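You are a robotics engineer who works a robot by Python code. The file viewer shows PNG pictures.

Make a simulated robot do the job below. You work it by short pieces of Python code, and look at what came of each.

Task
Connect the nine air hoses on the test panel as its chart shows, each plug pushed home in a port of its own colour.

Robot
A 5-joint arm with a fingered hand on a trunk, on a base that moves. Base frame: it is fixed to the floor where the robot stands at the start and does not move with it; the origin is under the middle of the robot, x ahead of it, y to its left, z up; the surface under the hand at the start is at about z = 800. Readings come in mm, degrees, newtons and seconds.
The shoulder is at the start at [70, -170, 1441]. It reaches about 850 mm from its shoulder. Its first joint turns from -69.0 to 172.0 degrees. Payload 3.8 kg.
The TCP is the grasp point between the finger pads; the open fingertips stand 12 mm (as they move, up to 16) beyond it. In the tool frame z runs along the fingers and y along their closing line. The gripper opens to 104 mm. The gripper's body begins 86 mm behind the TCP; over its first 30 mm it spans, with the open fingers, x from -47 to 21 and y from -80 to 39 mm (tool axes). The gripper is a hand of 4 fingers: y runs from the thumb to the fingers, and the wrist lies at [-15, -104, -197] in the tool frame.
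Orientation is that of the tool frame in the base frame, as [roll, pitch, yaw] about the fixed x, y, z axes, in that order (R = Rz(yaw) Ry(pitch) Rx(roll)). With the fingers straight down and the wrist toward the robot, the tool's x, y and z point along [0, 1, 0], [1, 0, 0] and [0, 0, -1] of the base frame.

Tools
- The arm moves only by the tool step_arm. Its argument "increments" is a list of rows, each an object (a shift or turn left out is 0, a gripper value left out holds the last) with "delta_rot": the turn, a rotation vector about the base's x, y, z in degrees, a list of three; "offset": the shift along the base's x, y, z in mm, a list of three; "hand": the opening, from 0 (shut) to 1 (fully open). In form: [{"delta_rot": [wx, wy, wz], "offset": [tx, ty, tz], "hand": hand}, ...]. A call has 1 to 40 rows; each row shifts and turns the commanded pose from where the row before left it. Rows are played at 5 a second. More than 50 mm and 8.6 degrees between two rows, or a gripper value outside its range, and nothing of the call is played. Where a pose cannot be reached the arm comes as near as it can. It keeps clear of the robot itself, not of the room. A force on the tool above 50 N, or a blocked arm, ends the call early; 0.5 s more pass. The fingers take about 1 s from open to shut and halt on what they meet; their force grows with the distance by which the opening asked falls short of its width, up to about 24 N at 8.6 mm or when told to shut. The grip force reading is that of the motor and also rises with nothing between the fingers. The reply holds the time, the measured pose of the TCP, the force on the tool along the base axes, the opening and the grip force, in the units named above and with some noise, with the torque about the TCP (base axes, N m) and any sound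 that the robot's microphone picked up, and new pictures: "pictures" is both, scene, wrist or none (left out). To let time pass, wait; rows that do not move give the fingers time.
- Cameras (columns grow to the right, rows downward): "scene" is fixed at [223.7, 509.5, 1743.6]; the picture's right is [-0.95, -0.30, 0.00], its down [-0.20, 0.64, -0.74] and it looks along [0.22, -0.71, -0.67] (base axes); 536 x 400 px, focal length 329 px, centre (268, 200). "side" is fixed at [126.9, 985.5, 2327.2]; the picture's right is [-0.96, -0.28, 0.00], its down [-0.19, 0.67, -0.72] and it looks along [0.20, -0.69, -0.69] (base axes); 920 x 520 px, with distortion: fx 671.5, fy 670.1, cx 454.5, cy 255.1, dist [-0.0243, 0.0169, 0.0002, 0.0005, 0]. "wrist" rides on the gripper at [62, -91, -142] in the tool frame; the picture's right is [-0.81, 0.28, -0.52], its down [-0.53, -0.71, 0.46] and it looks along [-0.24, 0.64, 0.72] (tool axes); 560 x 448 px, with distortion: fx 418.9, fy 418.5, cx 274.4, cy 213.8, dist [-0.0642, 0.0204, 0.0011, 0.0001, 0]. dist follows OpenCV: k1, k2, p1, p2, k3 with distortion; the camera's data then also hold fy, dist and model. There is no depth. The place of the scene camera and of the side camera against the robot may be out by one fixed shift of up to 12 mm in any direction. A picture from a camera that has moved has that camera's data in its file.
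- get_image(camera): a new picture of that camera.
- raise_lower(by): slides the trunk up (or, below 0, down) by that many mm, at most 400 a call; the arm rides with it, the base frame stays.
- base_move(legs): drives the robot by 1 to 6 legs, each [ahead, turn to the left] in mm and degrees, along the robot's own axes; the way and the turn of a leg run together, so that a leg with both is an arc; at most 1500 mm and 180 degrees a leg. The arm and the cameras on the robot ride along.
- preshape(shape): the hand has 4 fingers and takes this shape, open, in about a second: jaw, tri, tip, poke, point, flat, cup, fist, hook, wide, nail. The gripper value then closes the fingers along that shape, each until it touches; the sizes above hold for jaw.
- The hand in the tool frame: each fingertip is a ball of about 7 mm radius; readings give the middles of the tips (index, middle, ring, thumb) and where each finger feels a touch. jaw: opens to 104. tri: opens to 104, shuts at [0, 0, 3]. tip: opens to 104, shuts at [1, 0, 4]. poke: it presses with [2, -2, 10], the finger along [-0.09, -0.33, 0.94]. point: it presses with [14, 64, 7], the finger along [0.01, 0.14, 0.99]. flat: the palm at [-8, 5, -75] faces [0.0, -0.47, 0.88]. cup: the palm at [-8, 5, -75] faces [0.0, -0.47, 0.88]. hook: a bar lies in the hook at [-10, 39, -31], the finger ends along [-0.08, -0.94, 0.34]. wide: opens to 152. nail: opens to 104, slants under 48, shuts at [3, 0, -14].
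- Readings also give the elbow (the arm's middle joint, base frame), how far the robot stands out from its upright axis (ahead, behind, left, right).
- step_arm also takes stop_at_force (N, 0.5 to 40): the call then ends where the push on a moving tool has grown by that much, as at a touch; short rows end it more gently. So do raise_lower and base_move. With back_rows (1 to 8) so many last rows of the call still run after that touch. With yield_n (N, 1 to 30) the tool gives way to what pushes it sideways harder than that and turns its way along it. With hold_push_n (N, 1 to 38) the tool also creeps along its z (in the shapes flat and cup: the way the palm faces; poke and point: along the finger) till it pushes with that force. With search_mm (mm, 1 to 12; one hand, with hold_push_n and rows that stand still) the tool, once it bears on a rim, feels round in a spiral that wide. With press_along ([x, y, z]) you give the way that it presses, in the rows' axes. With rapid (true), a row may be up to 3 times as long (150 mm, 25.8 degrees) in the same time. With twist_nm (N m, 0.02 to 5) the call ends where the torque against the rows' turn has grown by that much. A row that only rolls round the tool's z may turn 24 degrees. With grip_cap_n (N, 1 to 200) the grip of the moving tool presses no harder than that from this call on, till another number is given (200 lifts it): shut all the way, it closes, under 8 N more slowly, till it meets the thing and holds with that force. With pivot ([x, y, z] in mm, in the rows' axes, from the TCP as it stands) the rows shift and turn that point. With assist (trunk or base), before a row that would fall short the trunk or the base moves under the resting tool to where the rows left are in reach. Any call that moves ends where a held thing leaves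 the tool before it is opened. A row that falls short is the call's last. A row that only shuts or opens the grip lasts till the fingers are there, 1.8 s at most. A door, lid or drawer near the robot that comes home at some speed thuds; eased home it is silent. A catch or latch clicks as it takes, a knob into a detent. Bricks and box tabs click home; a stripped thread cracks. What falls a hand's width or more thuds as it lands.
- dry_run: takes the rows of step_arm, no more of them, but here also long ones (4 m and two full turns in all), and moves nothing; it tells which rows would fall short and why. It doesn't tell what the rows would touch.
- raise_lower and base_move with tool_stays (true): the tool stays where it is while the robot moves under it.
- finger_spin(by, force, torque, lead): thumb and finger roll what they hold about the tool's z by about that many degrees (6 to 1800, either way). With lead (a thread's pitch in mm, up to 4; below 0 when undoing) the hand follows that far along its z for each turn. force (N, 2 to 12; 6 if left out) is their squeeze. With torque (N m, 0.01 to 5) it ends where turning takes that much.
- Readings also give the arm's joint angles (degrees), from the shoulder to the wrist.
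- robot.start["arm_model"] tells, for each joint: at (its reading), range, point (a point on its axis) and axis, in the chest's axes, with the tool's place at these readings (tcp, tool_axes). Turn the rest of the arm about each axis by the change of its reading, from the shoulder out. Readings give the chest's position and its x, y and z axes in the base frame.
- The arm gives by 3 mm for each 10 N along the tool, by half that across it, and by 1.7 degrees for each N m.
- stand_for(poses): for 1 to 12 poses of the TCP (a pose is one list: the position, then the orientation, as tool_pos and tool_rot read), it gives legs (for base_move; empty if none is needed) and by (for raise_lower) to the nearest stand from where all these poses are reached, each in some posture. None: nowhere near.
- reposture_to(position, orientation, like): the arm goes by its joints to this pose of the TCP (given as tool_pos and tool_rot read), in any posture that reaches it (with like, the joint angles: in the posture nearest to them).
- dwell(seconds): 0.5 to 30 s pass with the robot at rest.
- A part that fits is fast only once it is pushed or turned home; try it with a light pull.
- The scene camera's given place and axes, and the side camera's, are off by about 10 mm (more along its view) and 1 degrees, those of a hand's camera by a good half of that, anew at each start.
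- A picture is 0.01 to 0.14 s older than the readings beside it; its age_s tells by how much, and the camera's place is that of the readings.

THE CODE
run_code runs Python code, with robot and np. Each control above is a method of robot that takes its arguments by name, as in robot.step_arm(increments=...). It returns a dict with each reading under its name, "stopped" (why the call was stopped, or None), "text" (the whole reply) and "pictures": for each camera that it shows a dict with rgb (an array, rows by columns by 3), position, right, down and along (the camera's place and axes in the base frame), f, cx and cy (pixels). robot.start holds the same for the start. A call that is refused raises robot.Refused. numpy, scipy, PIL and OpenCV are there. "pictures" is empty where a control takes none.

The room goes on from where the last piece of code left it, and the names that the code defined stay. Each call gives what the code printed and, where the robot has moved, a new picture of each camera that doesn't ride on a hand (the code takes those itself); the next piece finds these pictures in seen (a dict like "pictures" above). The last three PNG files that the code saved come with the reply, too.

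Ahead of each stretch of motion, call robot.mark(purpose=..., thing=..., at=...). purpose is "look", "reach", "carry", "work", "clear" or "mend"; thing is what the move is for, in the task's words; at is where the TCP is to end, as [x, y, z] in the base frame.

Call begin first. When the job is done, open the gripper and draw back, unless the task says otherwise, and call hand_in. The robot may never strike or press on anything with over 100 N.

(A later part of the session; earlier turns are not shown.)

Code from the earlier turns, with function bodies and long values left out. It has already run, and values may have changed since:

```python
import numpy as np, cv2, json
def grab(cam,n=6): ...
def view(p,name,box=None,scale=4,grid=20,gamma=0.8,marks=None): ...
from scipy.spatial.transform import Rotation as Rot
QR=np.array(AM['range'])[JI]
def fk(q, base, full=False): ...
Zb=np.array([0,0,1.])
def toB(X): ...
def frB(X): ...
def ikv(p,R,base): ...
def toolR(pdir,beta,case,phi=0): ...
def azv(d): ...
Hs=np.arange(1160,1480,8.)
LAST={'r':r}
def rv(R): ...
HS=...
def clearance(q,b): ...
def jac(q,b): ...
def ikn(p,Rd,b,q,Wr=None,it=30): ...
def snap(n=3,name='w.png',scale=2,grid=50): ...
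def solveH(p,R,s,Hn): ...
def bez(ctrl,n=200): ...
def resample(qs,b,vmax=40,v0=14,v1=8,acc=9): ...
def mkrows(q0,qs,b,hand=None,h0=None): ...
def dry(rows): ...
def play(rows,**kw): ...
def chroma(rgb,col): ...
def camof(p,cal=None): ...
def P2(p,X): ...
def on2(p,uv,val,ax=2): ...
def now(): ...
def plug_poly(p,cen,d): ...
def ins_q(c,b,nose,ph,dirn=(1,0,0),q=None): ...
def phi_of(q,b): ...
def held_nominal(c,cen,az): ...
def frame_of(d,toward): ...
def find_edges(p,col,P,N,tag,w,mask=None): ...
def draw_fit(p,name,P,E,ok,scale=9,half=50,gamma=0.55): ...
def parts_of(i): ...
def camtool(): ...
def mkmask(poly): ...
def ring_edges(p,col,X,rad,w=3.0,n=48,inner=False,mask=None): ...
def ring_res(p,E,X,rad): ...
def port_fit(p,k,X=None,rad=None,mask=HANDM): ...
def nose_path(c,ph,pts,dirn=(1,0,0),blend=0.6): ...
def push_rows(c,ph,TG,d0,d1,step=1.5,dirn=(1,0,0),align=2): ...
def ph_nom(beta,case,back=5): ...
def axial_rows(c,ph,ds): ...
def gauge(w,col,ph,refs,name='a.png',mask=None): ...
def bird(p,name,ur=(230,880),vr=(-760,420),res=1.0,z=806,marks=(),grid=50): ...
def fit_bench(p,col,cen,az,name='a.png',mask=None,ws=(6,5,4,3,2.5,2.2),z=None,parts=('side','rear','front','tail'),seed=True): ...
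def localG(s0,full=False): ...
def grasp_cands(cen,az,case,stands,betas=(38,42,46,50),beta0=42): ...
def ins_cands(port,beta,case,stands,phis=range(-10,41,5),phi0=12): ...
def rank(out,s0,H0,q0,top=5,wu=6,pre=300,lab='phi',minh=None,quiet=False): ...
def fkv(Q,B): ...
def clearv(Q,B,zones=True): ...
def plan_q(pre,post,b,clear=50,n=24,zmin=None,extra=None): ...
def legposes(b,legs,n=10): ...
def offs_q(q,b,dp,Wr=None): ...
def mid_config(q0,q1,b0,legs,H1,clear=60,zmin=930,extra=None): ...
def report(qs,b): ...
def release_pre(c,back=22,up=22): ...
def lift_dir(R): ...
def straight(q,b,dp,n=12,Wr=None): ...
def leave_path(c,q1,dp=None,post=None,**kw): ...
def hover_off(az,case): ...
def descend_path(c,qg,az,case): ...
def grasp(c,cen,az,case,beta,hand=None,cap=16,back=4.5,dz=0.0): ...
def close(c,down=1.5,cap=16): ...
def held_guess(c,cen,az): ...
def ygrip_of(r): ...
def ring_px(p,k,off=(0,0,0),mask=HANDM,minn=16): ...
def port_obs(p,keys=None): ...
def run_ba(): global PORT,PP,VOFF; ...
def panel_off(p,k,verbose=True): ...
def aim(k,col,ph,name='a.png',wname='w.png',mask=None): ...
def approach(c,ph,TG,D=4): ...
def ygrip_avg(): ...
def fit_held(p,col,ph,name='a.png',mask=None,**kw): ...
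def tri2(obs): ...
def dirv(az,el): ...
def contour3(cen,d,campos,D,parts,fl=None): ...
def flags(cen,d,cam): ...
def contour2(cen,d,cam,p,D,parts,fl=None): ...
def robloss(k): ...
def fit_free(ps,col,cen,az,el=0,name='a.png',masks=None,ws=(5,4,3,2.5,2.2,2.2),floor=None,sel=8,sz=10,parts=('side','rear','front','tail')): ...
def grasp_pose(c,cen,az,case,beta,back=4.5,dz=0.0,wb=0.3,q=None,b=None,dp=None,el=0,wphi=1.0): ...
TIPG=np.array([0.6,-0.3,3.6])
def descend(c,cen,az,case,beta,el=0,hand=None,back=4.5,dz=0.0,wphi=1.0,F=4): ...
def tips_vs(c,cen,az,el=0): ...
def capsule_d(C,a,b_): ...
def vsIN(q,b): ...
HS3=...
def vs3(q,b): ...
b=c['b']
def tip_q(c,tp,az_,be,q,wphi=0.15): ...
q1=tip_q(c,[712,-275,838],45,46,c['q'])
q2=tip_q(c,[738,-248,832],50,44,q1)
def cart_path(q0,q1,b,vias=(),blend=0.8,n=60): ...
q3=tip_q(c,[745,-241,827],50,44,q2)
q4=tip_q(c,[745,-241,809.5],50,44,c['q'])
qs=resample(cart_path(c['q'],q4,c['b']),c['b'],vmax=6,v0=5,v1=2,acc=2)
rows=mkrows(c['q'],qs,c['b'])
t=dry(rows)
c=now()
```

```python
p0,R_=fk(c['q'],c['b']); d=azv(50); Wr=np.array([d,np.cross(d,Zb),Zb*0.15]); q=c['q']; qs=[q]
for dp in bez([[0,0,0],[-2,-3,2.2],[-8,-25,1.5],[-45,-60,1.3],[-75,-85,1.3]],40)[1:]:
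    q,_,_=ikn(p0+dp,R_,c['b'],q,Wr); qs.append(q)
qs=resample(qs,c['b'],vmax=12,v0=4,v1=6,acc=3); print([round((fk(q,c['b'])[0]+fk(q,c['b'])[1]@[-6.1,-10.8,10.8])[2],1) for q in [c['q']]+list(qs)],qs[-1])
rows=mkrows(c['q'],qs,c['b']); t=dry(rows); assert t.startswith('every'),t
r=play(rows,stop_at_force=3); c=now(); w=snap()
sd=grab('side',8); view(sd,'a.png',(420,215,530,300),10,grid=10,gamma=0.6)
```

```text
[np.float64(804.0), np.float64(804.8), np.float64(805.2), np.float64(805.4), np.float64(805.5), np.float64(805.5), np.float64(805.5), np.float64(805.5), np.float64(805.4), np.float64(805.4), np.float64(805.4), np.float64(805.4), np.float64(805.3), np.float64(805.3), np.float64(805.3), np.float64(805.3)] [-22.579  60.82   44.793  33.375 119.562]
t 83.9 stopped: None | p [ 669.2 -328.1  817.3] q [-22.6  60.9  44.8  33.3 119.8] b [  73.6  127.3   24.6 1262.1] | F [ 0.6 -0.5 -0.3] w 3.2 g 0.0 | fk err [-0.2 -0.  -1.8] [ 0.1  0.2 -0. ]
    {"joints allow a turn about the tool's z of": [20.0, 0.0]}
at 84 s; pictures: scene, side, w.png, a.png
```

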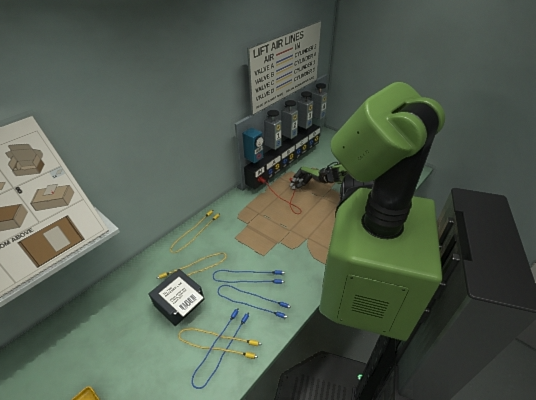

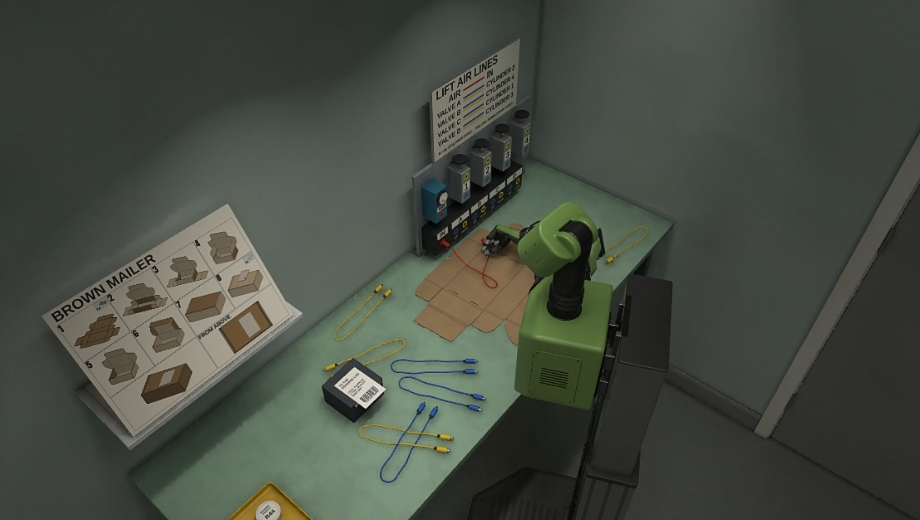

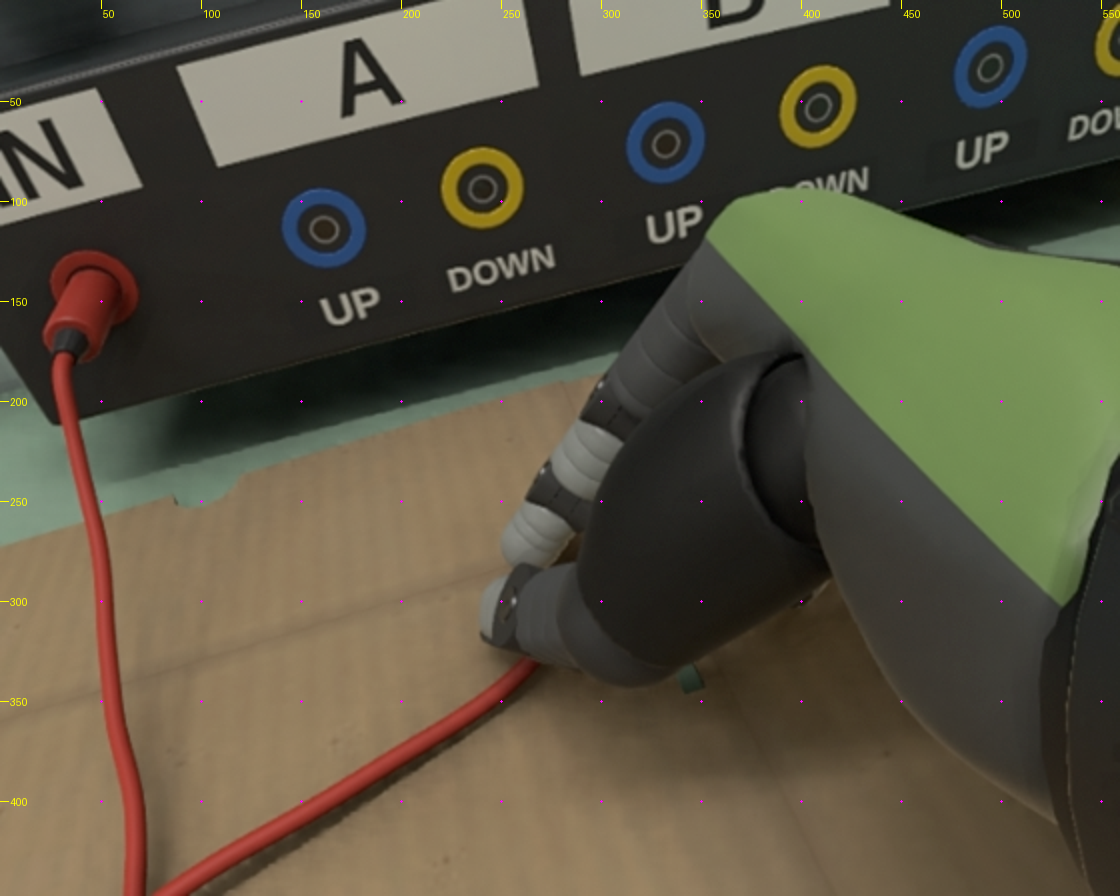

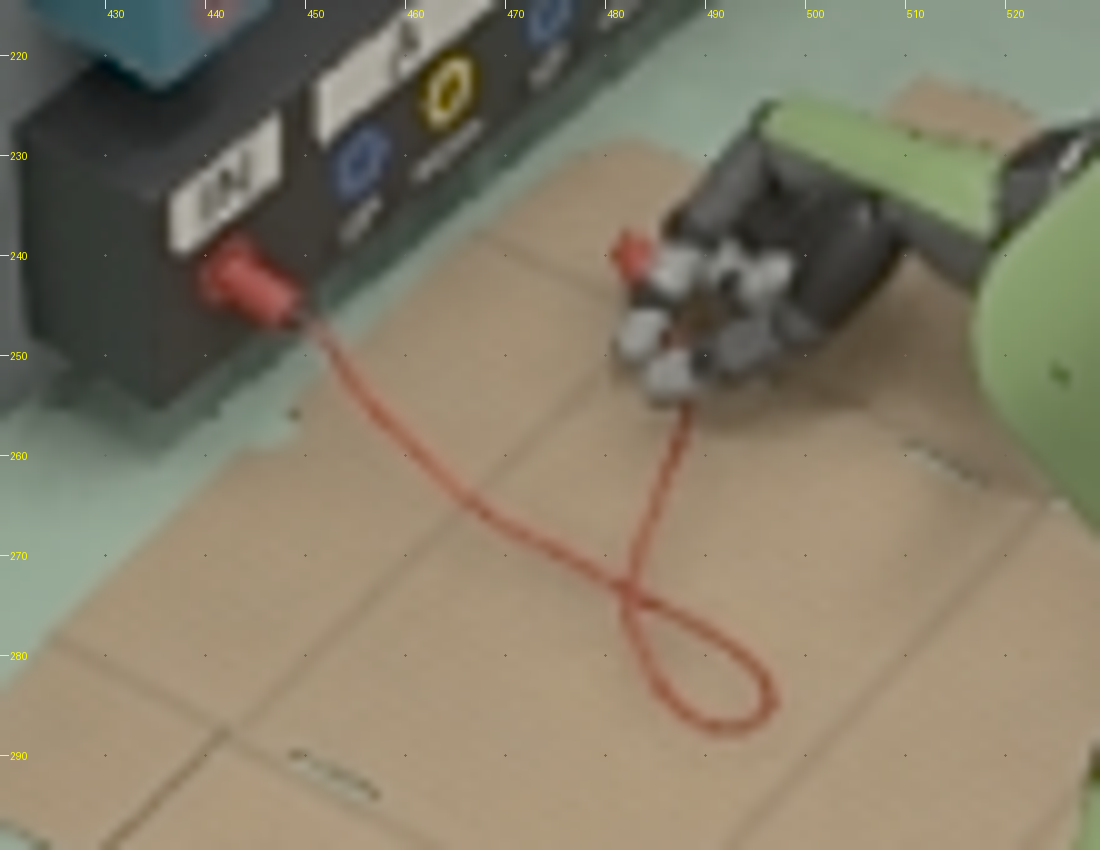

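```python
import inspect
sd=grab('side',8); sc=grab('scene',8); w=snap(name='w.png')
view(sd,'a.png',(330,130,650,340),4,grid=20)
view(sc,'b.png',None,2,grid=50)
```

```text
at 84 s; pictures: w.png, a.png, b.png
```

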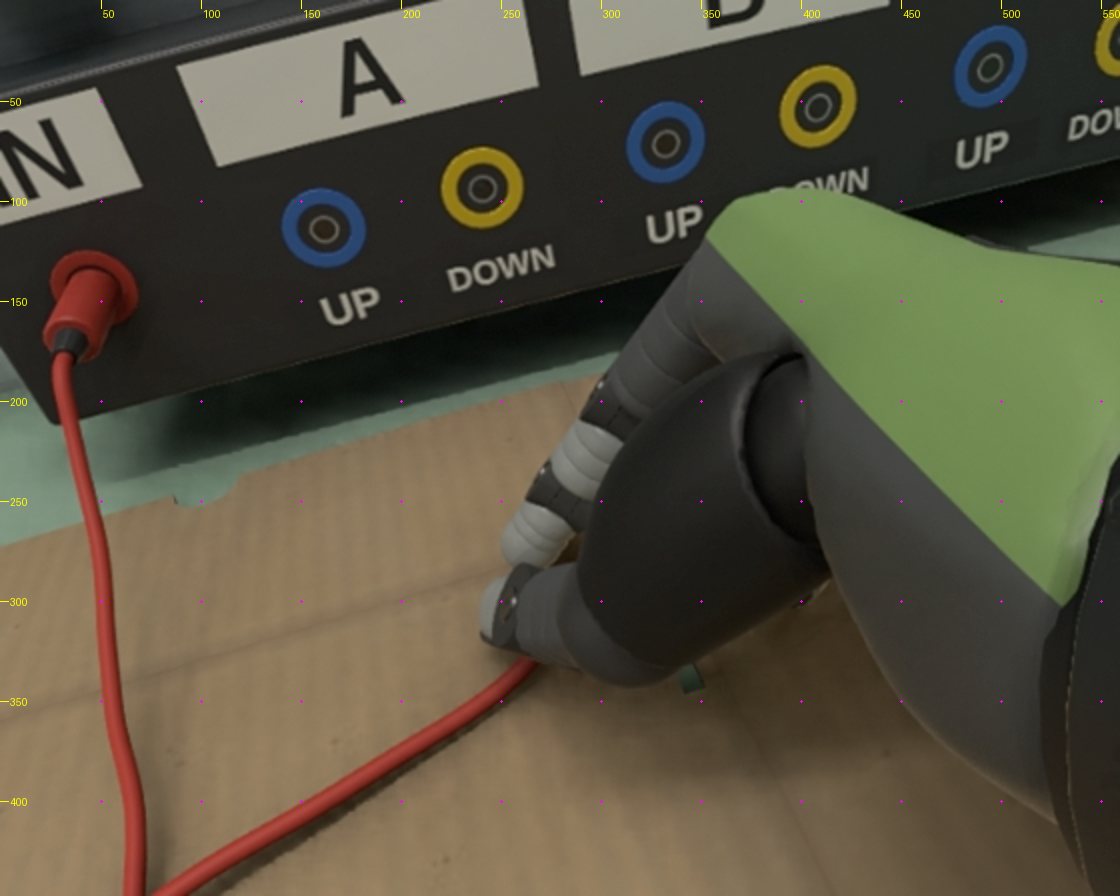

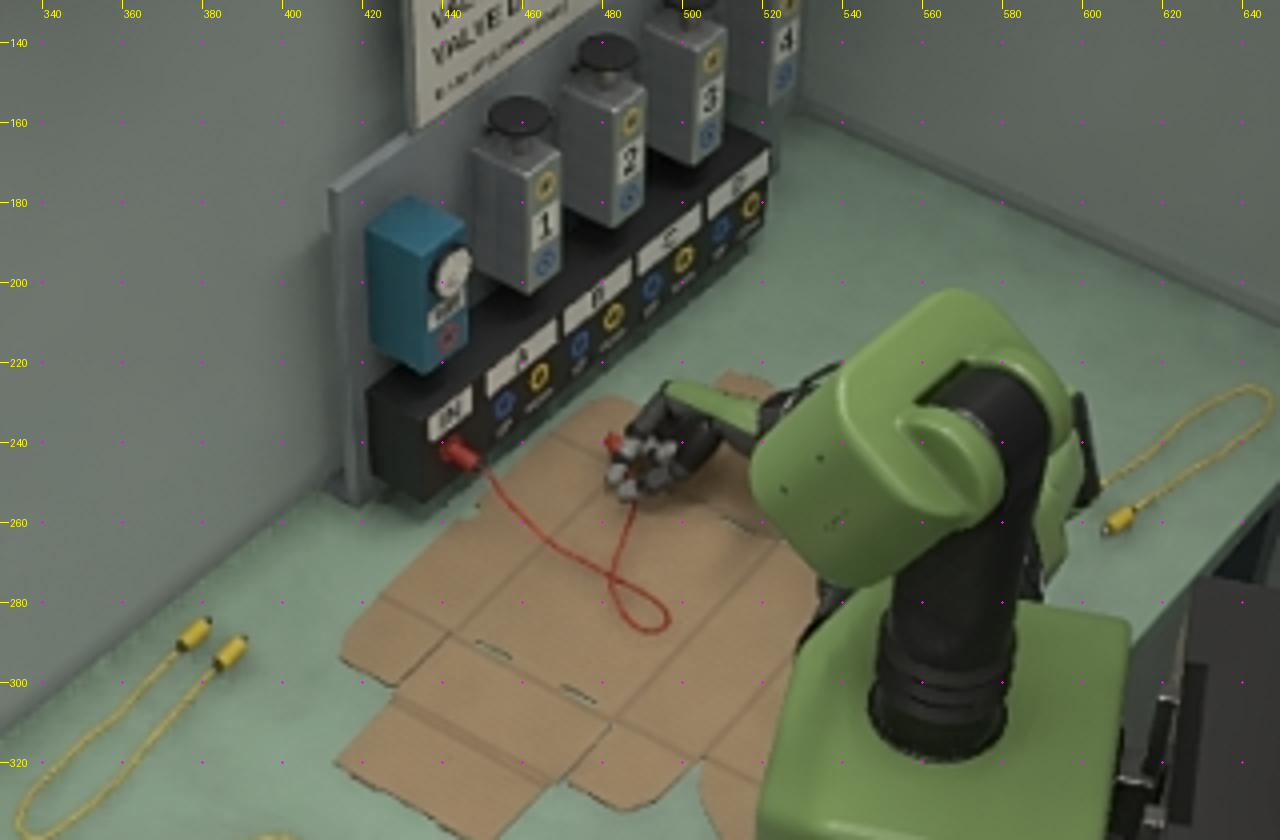

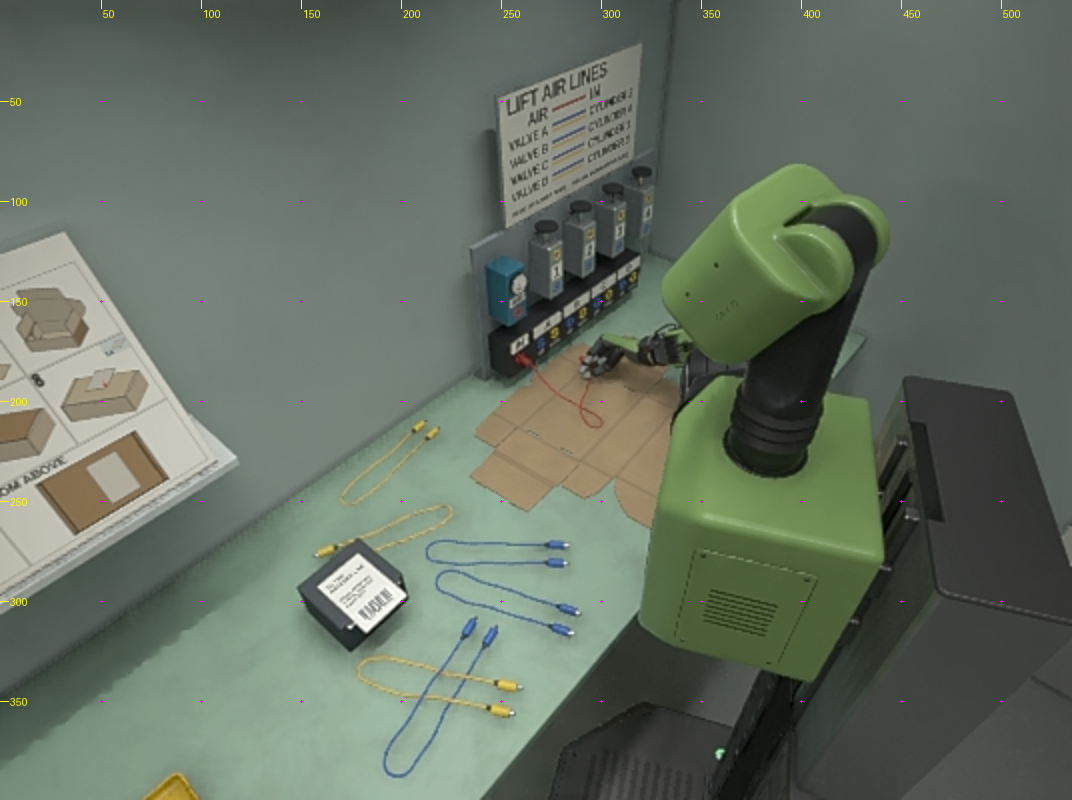

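```python
c=now(); r=LAST['r']
print(c['pt'].round(1)); print(c['Rt'].round(2)); print(r['fingertips'])
print({k:v for k,v in r.items() if k not in('pictures','text')})
tips=[toB(np.array(t)) for t in r['fingertips']] if abs(np.array(r['fingertips'])).max()>300 else [c['pt']+c['Rt']@np.array(t) for t in r['fingertips']]
print(np.round(tips))
view(sd,'a.png',(455,215,525,275),14,grid=10,marks=[P2(sd,t) for t in tips])
view(sc,'b.png',(275,160,320,205),18,grid=10,marks=[P2(sc,t) for t in tips])
```

```text
[ 669.4 -328.4  817.6]
[[ 0.24  0.88  0.42]
 [ 0.66 -0.46  0.59]
 [ 0.71  0.13 -0.69]]
[[0.7, 8.2, 4.0], [-7.9, -3.8, -46.7], [-25.3, -7.1, -55.5], [0.1, -9.9, 3.0]]
{'stopped': None, 'time_s': 83.9, 'tool_pos': [482.9, -567.7, 817.3], 'tool_rot': [169.2, -45.5, 46.5], 'ft_force': [0.4, -0.7, -0.3], 'ft_torque': [0.02, 0.02, -0.01], 'gripper_width': 3.2, 'grasp_force': 0.0, 'shape': 'tip', 'fingertips': [[0.7, 8.2, 4.0], [-7.9, -3.8, -46.7], [-25.3, -7.1, -55.5], [0.1, -9.9, 3.0]], 'joint angles': [-22.6, 60.9, 0.0, 44.8, 0.0, 33.3, 119.8], 'elbow': [161.9, -379.1, 1098.4], "joints allow a turn about the tool's z of": [20.0, 0.0], 'trunk travel left (down, up)': [-714.0, 226.0], 'robot x, y, heading': [116.5, 85.2, 1.2], 'stands out': [371.0, 272.0, 309.0, 744.0], 'chest position': [118.3, 87.4, 1262.1], 'chest axes': [[0.9998, 0.0199, 0.0], [-0.0199, 0.9998, 0.0003], [0.0, -0.0003, 1.0]]}
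[[ 678. -329.  816.]
 [ 645. -360.  844.]
 [ 634. -375.  837.]
 [ 662. -322.  814.]]
at 84 s; pictures: a.png, b.png
```

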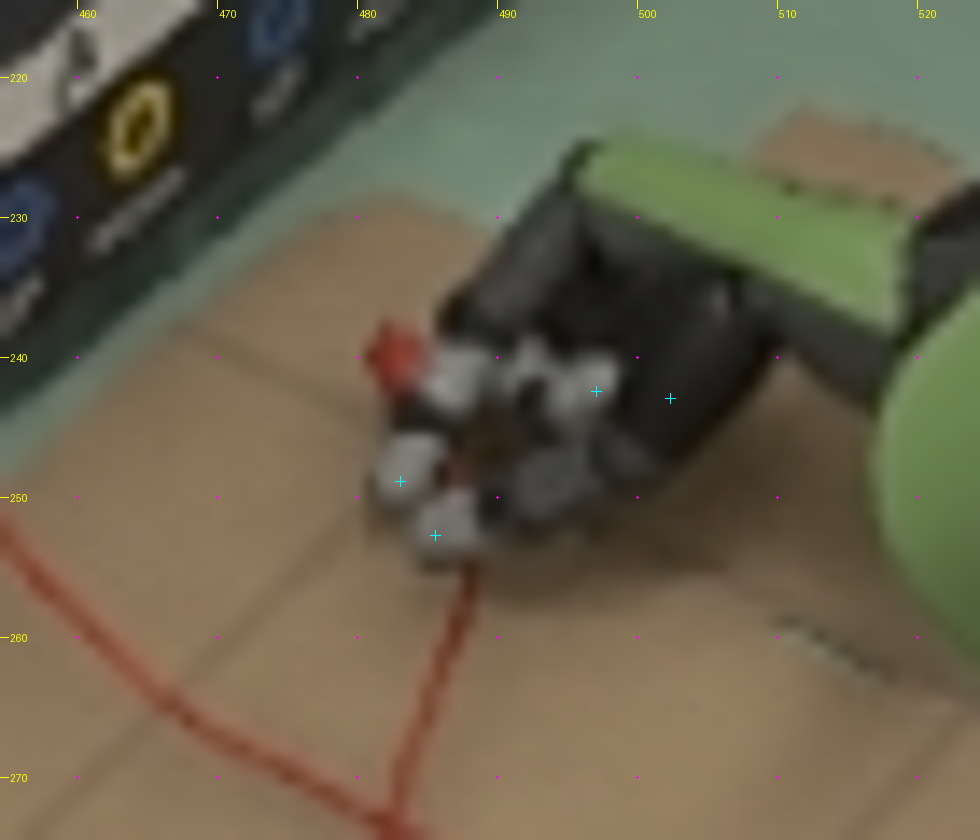

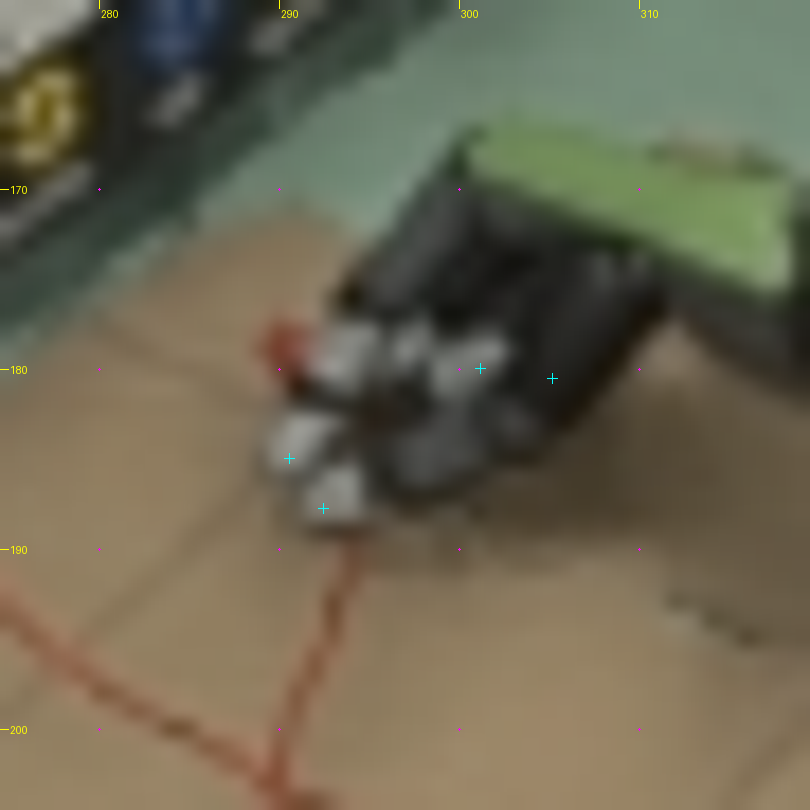

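```python
print(on2(sd,np.array([[483,273],[485.5,264],[488.3,255.5],[487,248.5]]),804).round(), on2(sd,np.array([[482.6,240]]),809).round(), on2(sc,np.array([[290.3,179]]),809).round())
print(on2(w,np.array([[100,440],[200,375],[265,332]]),804).round())
cen0=np.array([708,-352,809.]); 
s0=c['b'][:3]; 
for az0 in(-15,-35):
  for case in(1,2):
    print(az0,case); out=grasp_cands(cen0,az0,case,localG(s0,True)); res=rank(out,s0,c['b'][3],c['q'],top=4,lab='beta')
```

```text
[[ 617. -251.  804.]
 [ 636. -289.  804.]
 [ 654. -326.  804.]
 [ 678. -350.  804.]] [ 711. -369.  809.] [ 711. -368.  809.]
[[ 624. -254.  804.]
 [ 641. -294.  804.]
 [ 654. -324.  804.]]
-15 1
   3.69 [ 74. 127.  25.] 1260.0 [ -6.  53.  73. -69. 149.] beta 50 legs [0. 0. 0. 0.] null [-0.06 -0.05  0.1   0.92  0.34  0.2 ] cl 30 ('bench', 5) 128
   4.01 [ 74. 127.  25.] 1236.0 [-10.  56.  79. -70. 155.] beta 46 legs [0. 0. 0. 0.] null [-0.06 -0.05  0.1   0.9   0.4   0.18] cl 26 ('bench', 5) 118
   4.14 [10. 98. 25.] 1180.0 [  9.  53.  73. -78. 137.] beta 50 legs [-35.   0. -35.   0.] null [-0.1  -0.06  0.07  0.9   0.1   0.42] cl 30 ('bench', 5) 114
   4.27 [ 42. 113.  25.] 1228.0 [  1.  53.  73. -73. 143.] beta 50 legs [-18.   0. -18.   0.] null [-0.08 -0.06  0.09  0.92  0.23  0.31] cl 29 ('bench', 5) 122
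-15 2
   5.4 [-125. -400.   70.] 1284.0 [-19.  61.  53.  -1.  17.] beta 42 legs [-145.   55. -433.  -10.] null [ 0.15  0.06 -0.05 -0.4   0.91  0.12] cl 22 ('bench', 0) 142
   5.46 [-100. -375.   65.] 1292.0 [-19.  59.  61.  -5.  13.] beta 42 legs [-109.   60. -434.  -20.] null [ 0.14  0.06 -0.04 -0.38  0.91  0.16] cl 21 ('bench', 0) 142
   5.56 [-100. -475.   75.] 1268.0 [-27.  66.  65. -12.  31.] beta 46 legs [-159.   60. -487.  -10.] null [-0.12 -0.1   0.05  0.58 -0.81  0.1 ] cl 23 ('bench', 0) 153
   5.6 [-150. -475.   80.] 1268.0 [-20.  63.  44.  -0.  25.] beta 42 legs [-191.   50. -473.    5.] null [-0.17 -0.07  0.06  0.46 -0.89 -0.02] cl 21 ('bench', 0) 142
-35 1
   3.98 [ 74. 127.  25.] 1188.0 [  6.  53.  75. -94. 151.] beta 50 legs [0. 0. 0. 0.] null [-0.12 -0.06  0.07  0.92 -0.14  0.37] cl 25 ('gauge', 12) 115
   4.22 [ 74. 127.  25.] 1164.0 [  4.  56.  80. -96. 155.] beta 46 legs [0. 0. 0. 0.] null [-0.13 -0.07  0.07  0.91 -0.09  0.4 ] cl 28 ('bench', 5) 104
   4.62 [106. 141.  20.] 1164.0 [  6.  53.  84. -99. 148.] beta 50 legs [35. -5. -0.  0.] null [-0.12 -0.07  0.06  0.91 -0.16  0.38] cl 26 ('gauge', 12) 100
   4.88 [ 43. 111.  30.] 1212.0 [  8.  53.  65. -89. 153.] beta 50 legs [-18.   3. -17.   2.] null [-0.13 -0.05  0.08  0.92 -0.14  0.36] cl 25 ('gauge', 12) 117
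-35 2
   4.46 [-150. -450.   85.] 1244.0 [-39.  71.  54. -24.  58.] beta 42 legs [-187.   45. -456.   15.] null [-0.06 -0.06 -0.01  0.44 -0.77  0.46] cl 23 ('bench', 0) 147
   4.49 [-125. -475.   85.] 1252.0 [-38.  71.  61. -31.  57.] beta 42 legs [-183.   50. -475.   10.] null [-0.04 -0.05 -0.04  0.42 -0.79  0.44] cl 22 ('bench', 0) 148
   4.53 [-125. -175.   55.] 1236.0 [-25.  69.  60. -10.  30.] beta 42 legs [ -77.   40. -289.  -10.] null [-0.17 -0.05  0.05  0.24 -0.96  0.13] cl 22 ('bench', 0) 142
   4.59 [-150. -150.   55.] 1220.0 [-20.  68.  52.  -5.  24.] beta 38 legs [ -93.   30. -267.    0.] null [-0.19 -0.03  0.05  0.16 -0.99  0.06] cl 21 ('bench', 0) 129
at 84 s; pictures: none, as the robot has not moved
```

```python
g=robot.get_image(camera='wrist'); print([k for k in g if k!='pictures'], g['text'][:300])
cen0=np.array([706,-367,809.]); az0=-33
for be in(44,46,48,50):
    R=toolR(azv(az0),be,1); p=cen0-4*azv(az0)+[0,0,2]-R@TIPG
    for H,q,br in solveH(p,R,c['b'],1180)[:1]:
        bb=np.r_[c['b'][:3],H]; print(be,H,q.round(),clearance(q,bb))
be=46; R=toolR(azv(az0),be,1); p=cen0-4*azv(az0)+[0,0,2]-R@TIPG; H1,qg,_=solveH(p,R,c['b'],1180)[0]; b1=np.r_[c['b'][:3],H1]
qh=offs_q(qg,b1,hover_off(az0,1)); print(qh.round(),fk(qh,b1)[0].round())
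for H in np.linspace(c['b'][3],H1,4): print(H,clearance(qh,np.r_[b1[:3],H]))
s=straight(c['q'],c['b'],[-5,0,25]); t=s[-1]-s[0]
path=np.r_[s,plan_q([s[-1],s[-1]+1.3*t],[qh],c['b'],clear=40)]
qs=resample(path,c['b']); report(qs,c['b']); rows=mkrows(c['q'],qs,c['b'],0.26,0.03); print(dry(rows))
```

```text
['stopped', 'text', 'taken'] taken
44 1180.0 [  0.  56.  78. -90. 157.] {'hand': np.float64(19.8111093861869), 'hw': ('bench', 5), 'arm': np.float64(99.7359436160281), 'aw': 'bench', 'tcp': np.float64(1.5367304791006973), 'self': np.float64(280.4406742829515)}
46 1192.0 [  2.  54.  75. -89. 155.] {'hand': np.float64(21.718733032460932), 'hw': ('bench', 5), 'arm': np.float64(105.36011773685973), 'aw': 'bench', 'tcp': np.float64(1.5817601342116632), 'self': np.float64(276.18412218067743)}
48 1204.0 [  3.  53.  73. -88. 153.] {'hand': np.float64(23.510298201928094), 'hw': ('bench', 5), 'arm': np.float64(110.93250063264728), 'aw': 'bench', 'tcp': np.float64(1.5103074584491196), 'self': np.float64(271.87321955029756)}
50 1215.0 [  5.  52.  70. -87. 151.] {'hand': np.float64(25.493161102861677), 'hw': ('bench', 5), 'arm': np.float64(116.36341819618886), 'aw': 'bench', 'tcp': np.float64(1.7040246432137565), 'self': np.float64(267.9788431832612)}
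[  -6.   58.   91. -102.  161.] [ 662. -339.  850.]
1262.1 {'hand': np.float64(63.92398917725593), 'hw': ('gauge', 12), 'arm': np.float64(157.86918660647672), 'aw': 'gauge', 'tcp': np.float64(93.53215502772423), 'self': np.float64(287.54403930616763)}
1238.7333333333333 {'hand': np.float64(63.92398917725593), 'hw': ('gauge', 12), 'arm': np.float64(157.86918660647672), 'aw': 'gauge', 'tcp': np.float64(84.30532317668963), 'self': np.float64(287.54403930616763)}
1215.3666666666666 {'hand': np.float64(63.92398917725593), 'hw': ('gauge', 12), 'arm': np.float64(147.36372247015177), 'aw': 'bench', 'tcp': np.float64(60.93865651002284), 'self': np.float64(287.54403930616763)}
1192.0 {'hand': np.float64(55.38935524123633), 'hw': ('bench', 5), 'arm': np.float64(123.99705580348521), 'aw': 'bench', 'tcp': np.float64(37.57198984335628), 'self': np.float64(287.54403930616763)}
rows 22 env [10 30 37 39 40 40 40 40 40 40 41 43 45 48 51 50 50 53 58 62 66 64] self 288.0
  path [[667, -328, 832], [686, -363, 862], [707, -390, 863], [706, -397, 863], [690, -386, 868], [673, -362, 880], [665, -342, 904], [662, -339, 920]] [ 662. -339.  920.]
every row is in reach
at 84 s; pictures: scene, side
```

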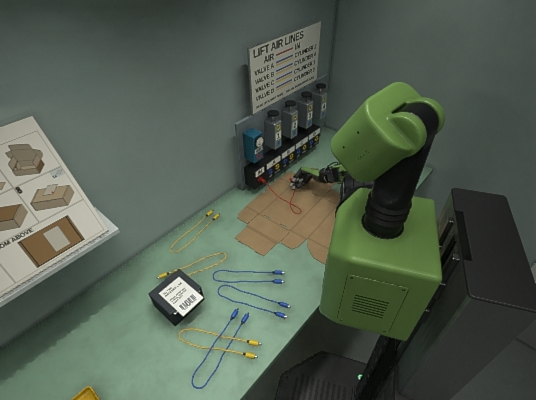

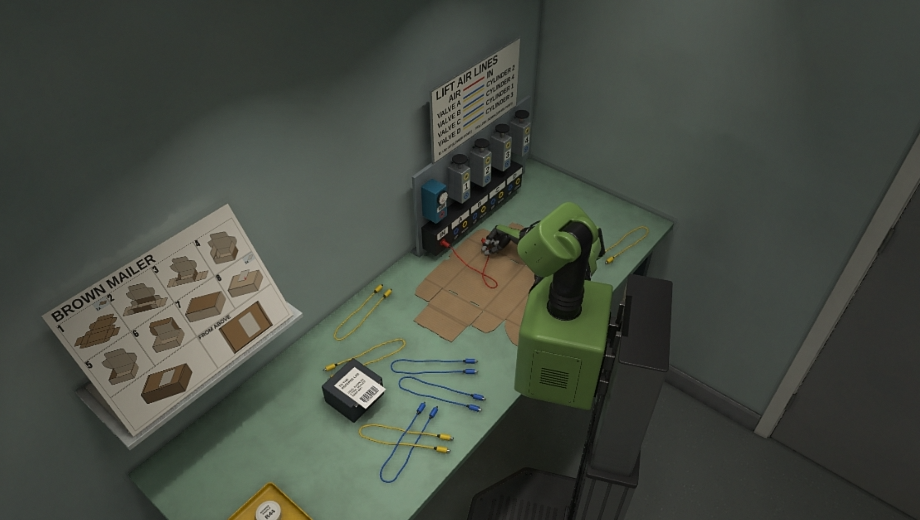

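```python
p0=fk(c['q'],c['b'])[0]
s=straight(c['q'],c['b'],[-2,0,22])
path=np.r_[s,cart_path(s[-1],qh,c['b'],vias=[p0+[-5,0,70]],blend=1.0)]
qs=resample(path,c['b']); report(qs,c['b']); print(qs[::3].round()); rows=mkrows(c['q'],qs,c['b'],0.26,0.03); print(dry(rows))
```

```text
rows 22 env [11 23 28 33 36 39 38 28 19 12  8  7  8 12 19 28 39 52 64 64 64 64] self 288.0
  path [[668, -328, 833], [679, -330, 854], [710, -343, 863], [734, -363, 872], [738, -375, 882], [718, -373, 895], [683, -353, 911], [662, -339, 920]] [ 662. -339.  920.]
[[ -25.   63.   46.   35.  123.]
 [ -31.   69.   53.   28.  142.]
 [ -34.   73.   61.    8.  162.]
 [ -30.   72.   68.  -16.  168.]
 [ -23.   68.   75.  -41.  166.]
 [ -16.   64.   81.  -67.  164.]
 [  -9.   60.   88.  -92.  162.]
 [  -6.   58.   91. -102.  161.]]
every row is in reach
at 84 s; pictures: scene, side
```

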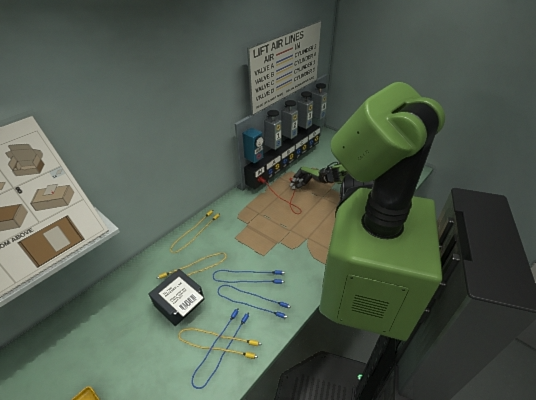

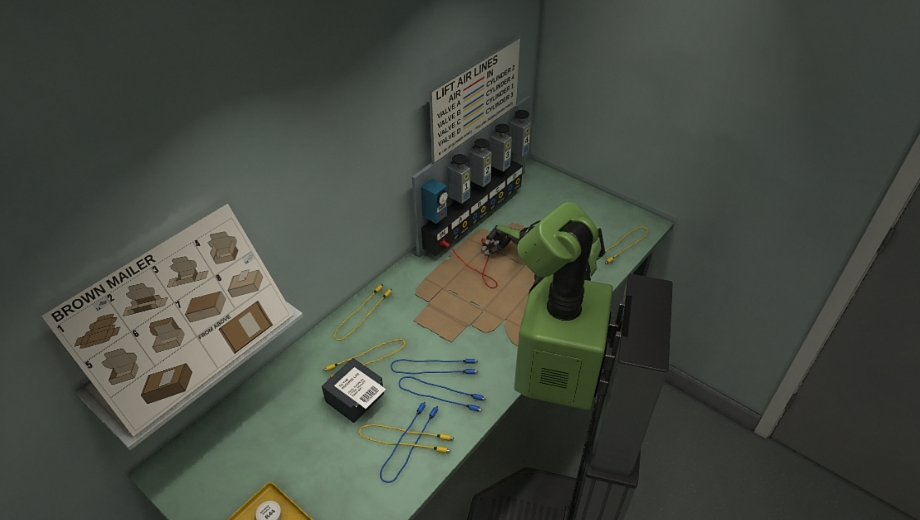

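```python
def proj_path(q0,q1,b,vias=(),n=60,ease=(0.08,0.92),W=(1,1,1,0.6,0.3),pt=None):
    """TCP follows a Bezier through vias; the joints stay as near as they can to an eased straight blend"""
    q0=np.array(q0,float); q1=np.array(q1,float); p0=fk(q0,b)[0]; p1=fk(q1,b)[0]; Pp=bez([p0]+[np.array(v,float) for v in vias]+[p1],n); W=np.array(W,float); qs=[q0]
    a=np.array(q0); z=np.array(q1)
    for i in range(1,n):
        t=i/(n-1); s=np.clip((t-ease[0])/(ease[1]-ease[0]),0,1); s=0.5*s+0.5*s*s*(3-2*s); qr=a+(z-a)*s; q=qs[-1].copy()
        for it in range(25):
            p,R,J=jac(q,b); Jw=J[:3]*W; x=np.radians(q-qr)/W
            xn=Jw.T@np.linalg.solve(Jw@Jw.T+1e-3*np.eye(3),Pp[i]-p+Jw@x); d=np.degrees((xn-x)*W); m=abs(d).max()
            q=np.clip(q+d*min(1,6/m if m>0 else 1),QR[:,0]+2,QR[:,1]-2)
            if m<1e-3: break
        qs.append(q)
    qs=np.array(qs); return qs+np.linspace(0,1,n)[:,None]**3*(q1-qs[-1])
path=proj_path(c['q'],qh,c['b'],vias=[p0+[-2,0,50],p0+[-8,-5,85]],ease=(0.12,0.95))
qs=resample(path,c['b']); report(qs,c['b']); print(qs[::3].round()); rows=mkrows(c['q'],qs,c['b'],0.26,0.03); t=dry(rows); print(t)
env=clearv(qs,c['b'])[0]
if t.startswith('every') and env[3:].min()>25:
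    robot.mark(purpose='mend',thing='free plug of the red hose',at=list(frB(fk(qh,b1)[0])))
    r=play(rows); w=snap(name='w.png'); c=now()
```

```text
rows 55 env [ 6 18 26 34 38 38 40 41 39 42 42 43 44 43 45 45 45 43 42 39 38 36 34 30 29 24 23 20 17 16 11 12  9  6  8  3  7  5  3  9  4 11 13 10 25 21 27 39 34
 51 58 40 54 62 64] self 275.0
  path [[669, -328, 828], [682, -334, 864], [694, -341, 869], [712, -352, 872], [731, -363, 872], [744, -369, 872], [733, -377, 887], [696, -352, 901]] [ 662. -339.  920.]
[[ -24.   63.   46.   34.  120.]
 [ -39.   77.   58.   24.  127.]
 [ -43.   81.   60.   19.  132.]
 [ -45.   84.   62.   17.  134.]
 [ -43.   82.   61.   16.  137.]
 [ -40.   79.   60.   14.  139.]
 [ -38.   78.   61.   11.  142.]
 [ -39.   79.   63.    5.  145.]
 [ -38.   79.   64.   -0.  147.]
 [ -33.   75.   65.   -6.  149.]
 [ -29.   72.   66.  -12.  152.]
 [ -27.   71.   68.  -21.  154.]
 [ -27.   71.   72.  -32.  156.]
 [ -24.   69.   75.  -43.  158.]
 [ -19.   66.   77.  -54.  159.]
 [ -13.   62.   80.  -66.  160.]
 [  -7.   57.   84.  -80.  161.]
 [  -2.   54.   87.  -94.  161.]
 [  -6.   58.   91. -102.  161.]]
Traceback (most recent call last):
  File "code87", line 16, in <module>
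    qs=resample(path,c['b']); report(qs,c['b']); print(qs[::3].round()); rows=mkrows(c['q'],qs,c['b'],0.26,0.03); t=dry(rows); print(t)
                                                                                                                    ~~~^^^^^^
  File "code18", line 40, in dry
    t=robot.dry_run(increments=rows)['text'].split('\n')[0]; return t
      ~~~~~~~~~~~~~^^^^^^^^^^^^^^^^^
Refused: the rows must be a list of 1 to 40 entries
at 84 s; pictures: none, as the robot has not moved
```

```python
s=straight(c['q'],c['b'],[-5,0,25]); t=s[-1]-s[0]
path=np.r_[s,plan_q([s[-1],s[-1]+1.3*t],[qh],c['b'],clear=40)]
qs=resample(path,c['b']); report(qs,c['b']); rows=mkrows(c['q'],qs,c['b'],0.26,0.03); t=dry(rows); assert t.startswith('every')
robot.mark(purpose='mend',thing='free plug of the red hose',at=list(frB(fk(qh,b1)[0])))
r=play(rows); w=snap(name='w.png'); c=now()
cen,az=fit_bench(w,'r',cen0,az0)
```

```text
rows 22 env [10 30 37 39 40 40 40 40 40 40 41 43 45 48 51 50 50 53 58 62 66 64] self 288.0
  path [[667, -328, 832], [686, -363, 862], [707, -390, 863], [706, -397, 863], [690, -386, 868], [673, -362, 880], [665, -342, 904], [662, -339, 920]] [ 662. -339.  920.]
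t 89.3 stopped: None | p [ 662.8 -340.1  918.3] q [  -6.2   57.7   90.6 -102.4  161.3] b [  73.7  127.4   24.6 1262.1] | F [ 0.8 -0.2  0. ] w 26.8 g 0.1 | fk err [ 0.8 -0.9 -0.1] [-0.   0.1  0.1]
    {"joints allow a turn about the tool's z of": [0.0, 0.0]}
bench fit [ 706.4 -368.5  -45.1   -1.1] n 19 rms 1.08
at 89 s; pictures: scene, side, w.png, a.png
```

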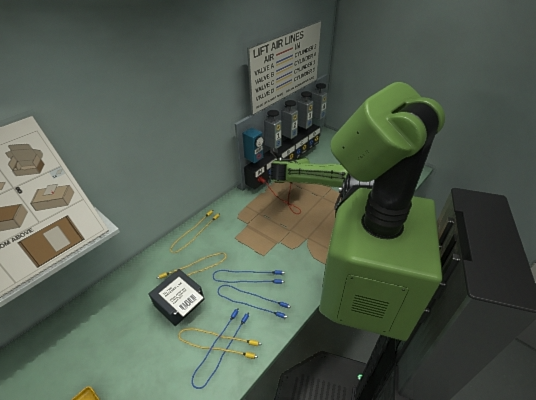

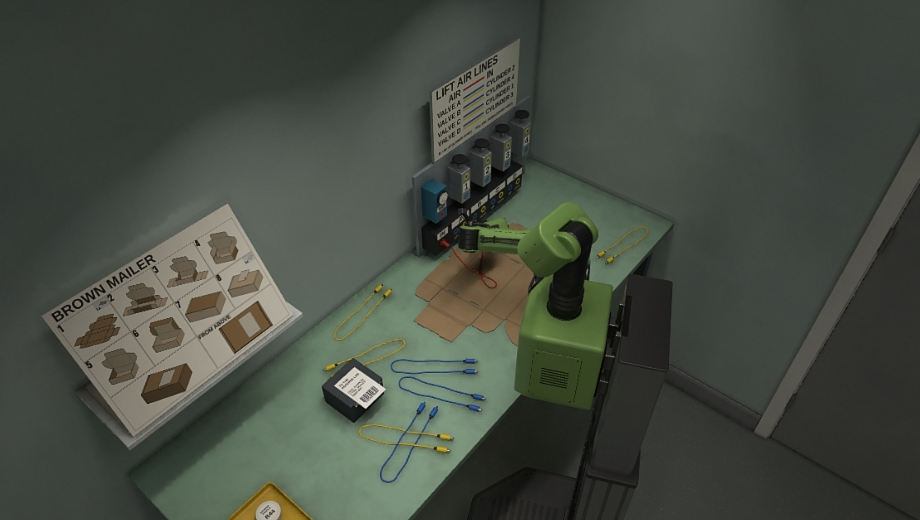

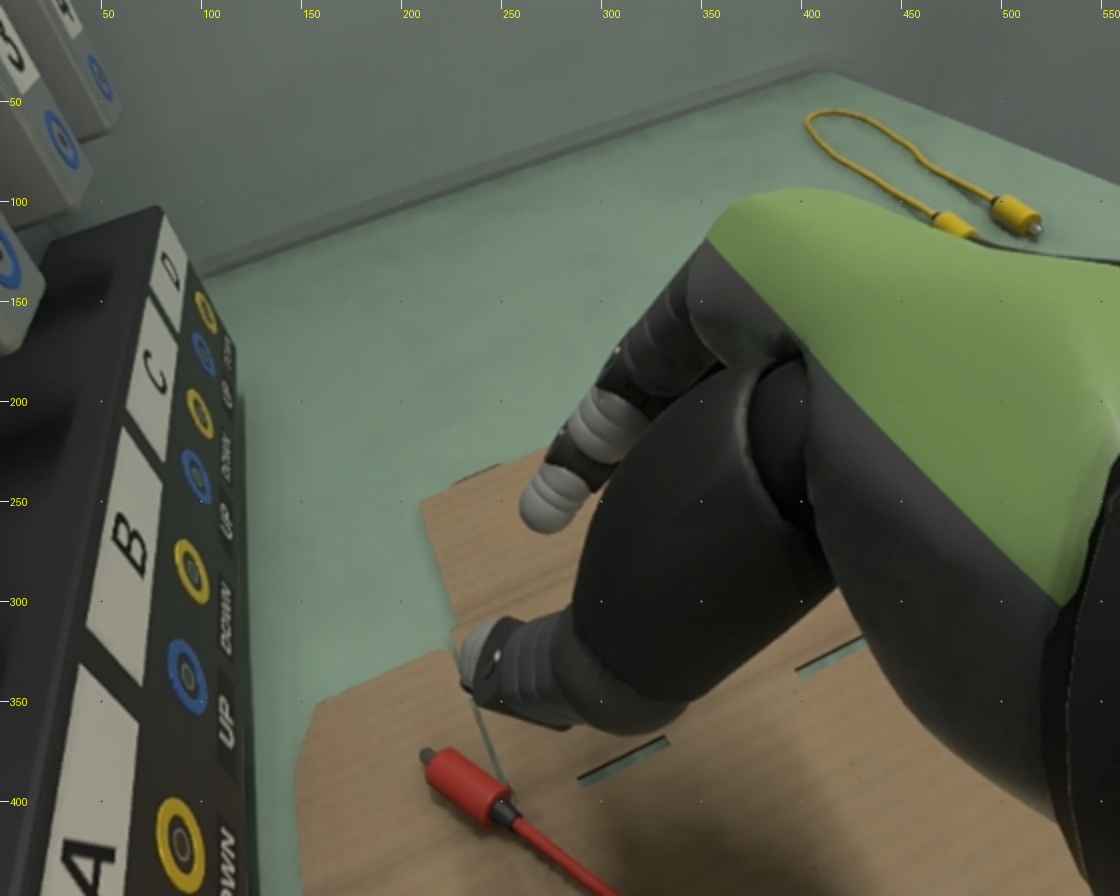

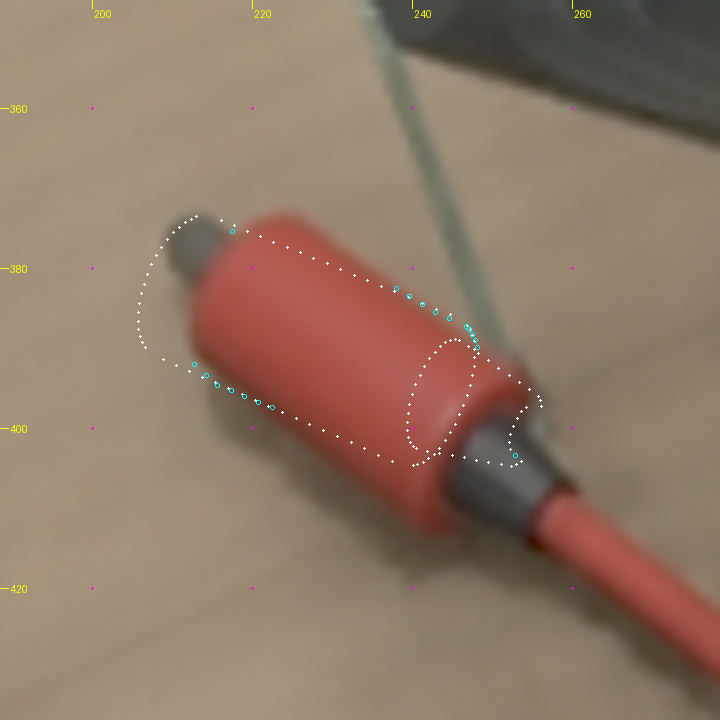

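```python
def seed_plug(p,col,cen,az,rad=30):
    cam=camof(p); z=cen[2]; m=(chroma(p['rgb'],col)>1).astype(np.uint8); sc_=p['f']/np.linalg.norm(np.array(cen)-cam[0]); k=max(3,int(sc_*7)|1)
    m=cv2.morphologyEx(m,cv2.MORPH_OPEN,cv2.getStructuringElement(cv2.MORPH_ELLIPSE,(k,k))); n,lab,st,ce=cv2.connectedComponentsWithStats(m)
    if n<2: return np.array(cen),az
    Xc=np.atleast_2d(on2(p,ce[1:],z)); j=np.argmin(np.linalg.norm(Xc[:,:2]-cen[:2],axis=1))
    if np.linalg.norm(Xc[j,:2]-cen[:2])>rad: print('no blob near'); return np.array(cen),az
    M=(lab==j+1); best=None
    for a in np.arange(az-60,az+61,4):
        im=np.zeros(M.shape,np.uint8); cv2.fillConvexPoly(im,np.round(plug_poly(p,Xc[j],azv(a))*8).astype(np.int32),1,shift=3); s=(im.astype(bool)&M).sum()/(im.astype(bool)|M).sum()
        if best is None or s>best[0]: best=(s,a)
    return Xc[j],best[1]
def measure(p,col,cen,az,name='a.png',mask=None):
    cen,az=seed_plug(p,col,np.array(cen,float),az); return fit_bench(p,col,cen,az,name=name,mask=mask,seed=False)
cen,az=measure(w,'r',cen0,-60)
s0=c['b'][:3]
for case in(1,2):
    print(case); out=grasp_cands(cen,az,case,localG(s0,True)); res=rank(out,s0,c['b'][3],c['q'],top=5,lab='beta')
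for be in(42,44,46,48,50,54):
    R=toolR(azv(az),be,1); p=cen-4*azv(az)+[0,0,2]-R@TIPG
    for H,q,br in solveH(p,R,c['b'],1180)[:1]:
        bb=np.r_[c['b'][:3],H]; print(be,H,q.round(),clearance(q,bb))
```

```text
bench fit [ 702.7 -364.   -56.6   -0.1] n 83 rms 0.38
1
2
   2.57 [ 74. 127.  25.] 1332.0 [-11.  51.  54.  -3.   4.] beta 42 legs [0. 0. 0. 0.] null [ 0.11 -0.05 -0.02  0.4   0.87  0.3 ] cl 22 ('bench', 0) 143
   3.21 [106. 141.  20.] 1300.0 [-17.  56.  67.  -9.   8.] beta 42 legs [17. -2. 18. -3.] null [ 0.12 -0.04 -0.03  0.35  0.91  0.21] cl 22 ('bench', 0) 141
   3.24 [ 74. 127.  25.] 1252.0 [-30.  70.  72. -11.  30.] beta 46 legs [0. 0. 0. 0.] null [-0.19  0.01  0.08 -0.09 -0.99  0.11] cl 23 ('bench', 0) 153
   3.3 [ 43. 111.  30.] 1268.0 [-27.  66.  65.  -9.  29.] beta 46 legs [-18.   3. -17.   2.] null [ 0.17 -0.02 -0.06  0.14  0.99 -0.05] cl 24 ('bench', 0) 153
   3.36 [140. 151.  15.] 1268.0 [-22.  61.  79. -14.  11.] beta 42 legs [35. -5. 35. -5.] null [ 0.15 -0.02 -0.04  0.28  0.95  0.11] cl 22 ('bench', 0) 139
at 89 s; pictures: a.png
```

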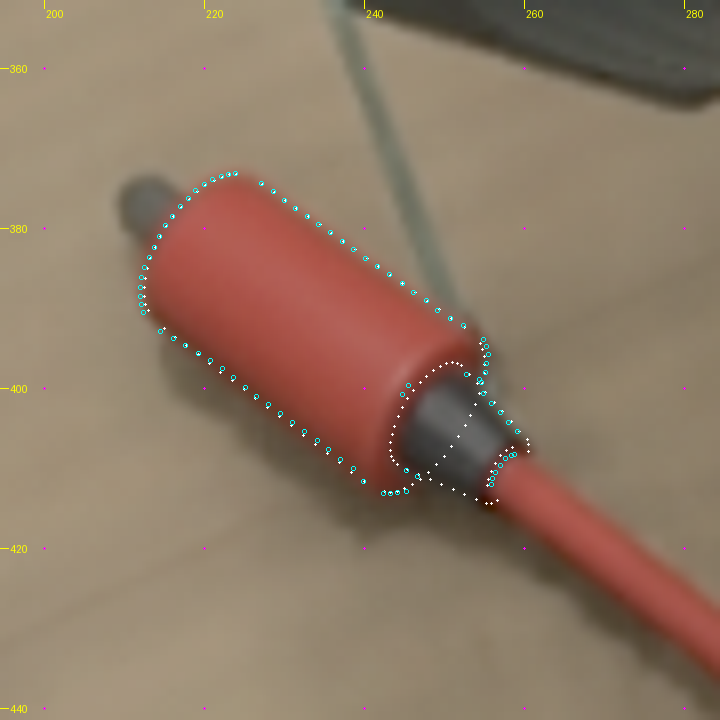

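```python
print(Hs[[0,-1]])
def solveH(p,R,s,Hn,lo=1000):
    hs=np.arange(lo,1486,1.); Q,E,OK=ikv(p,R,np.c_[np.tile(s[:3],(len(hs),1)),hs]); out=[]
    for br in(0,1):
        for j in np.where(OK[br,1:]&OK[br,:-1]&(E[br,1:]*E[br,:-1]<=0))[0]: out.append((hs[j],Q[br,j],br))
    out.sort(key=lambda x:abs(x[0]-Hn)+1000*x[2]); return out
for a in(az,az+4):
  for be in(42,44,46,48,50,54):
    R=toolR(azv(a),be,1); p=cen-4*azv(a)+[0,0,2]-R@TIPG
    for H,q,br in solveH(p,R,c['b'],1180)[:1]:
        bb=np.r_[c['b'][:3],H]; cl=clearance(q,bb); print(round(a),be,H,q.round(),{k:(round(v) if isinstance(v,float) else v) for k,v in cl.items()},'cam',(p+R@[62,-91,-142]).round(),'wrist',(p+R@[-15,-104,-197]).round())
print(HS)
```

```text
[1160. 1472.]
[[   4.   24.  -25.    9.]
 [   8.   32.  -72.   14.]
 [   3.  -32.  -35.   11.]
 [   6.  -45.  -75.   19.]
 [  -9.    8.  -42.    9.]
 [ -26.    6.  -49.    9.]
 [ -28.   28.  -60.   11.]
 [ -10.   30.  -55.   10.]
 [ -12.   10.  -92.   33.]
 [ -12.  -25. -115.   36.]
 [ -15.  -62. -145.   39.]
 [ -15. -104. -197.   46.]
 [  62. -105. -160.   22.]
 [  58.  -97. -151.   14.]]
at 89 s; pictures: none, as the robot has not moved
```

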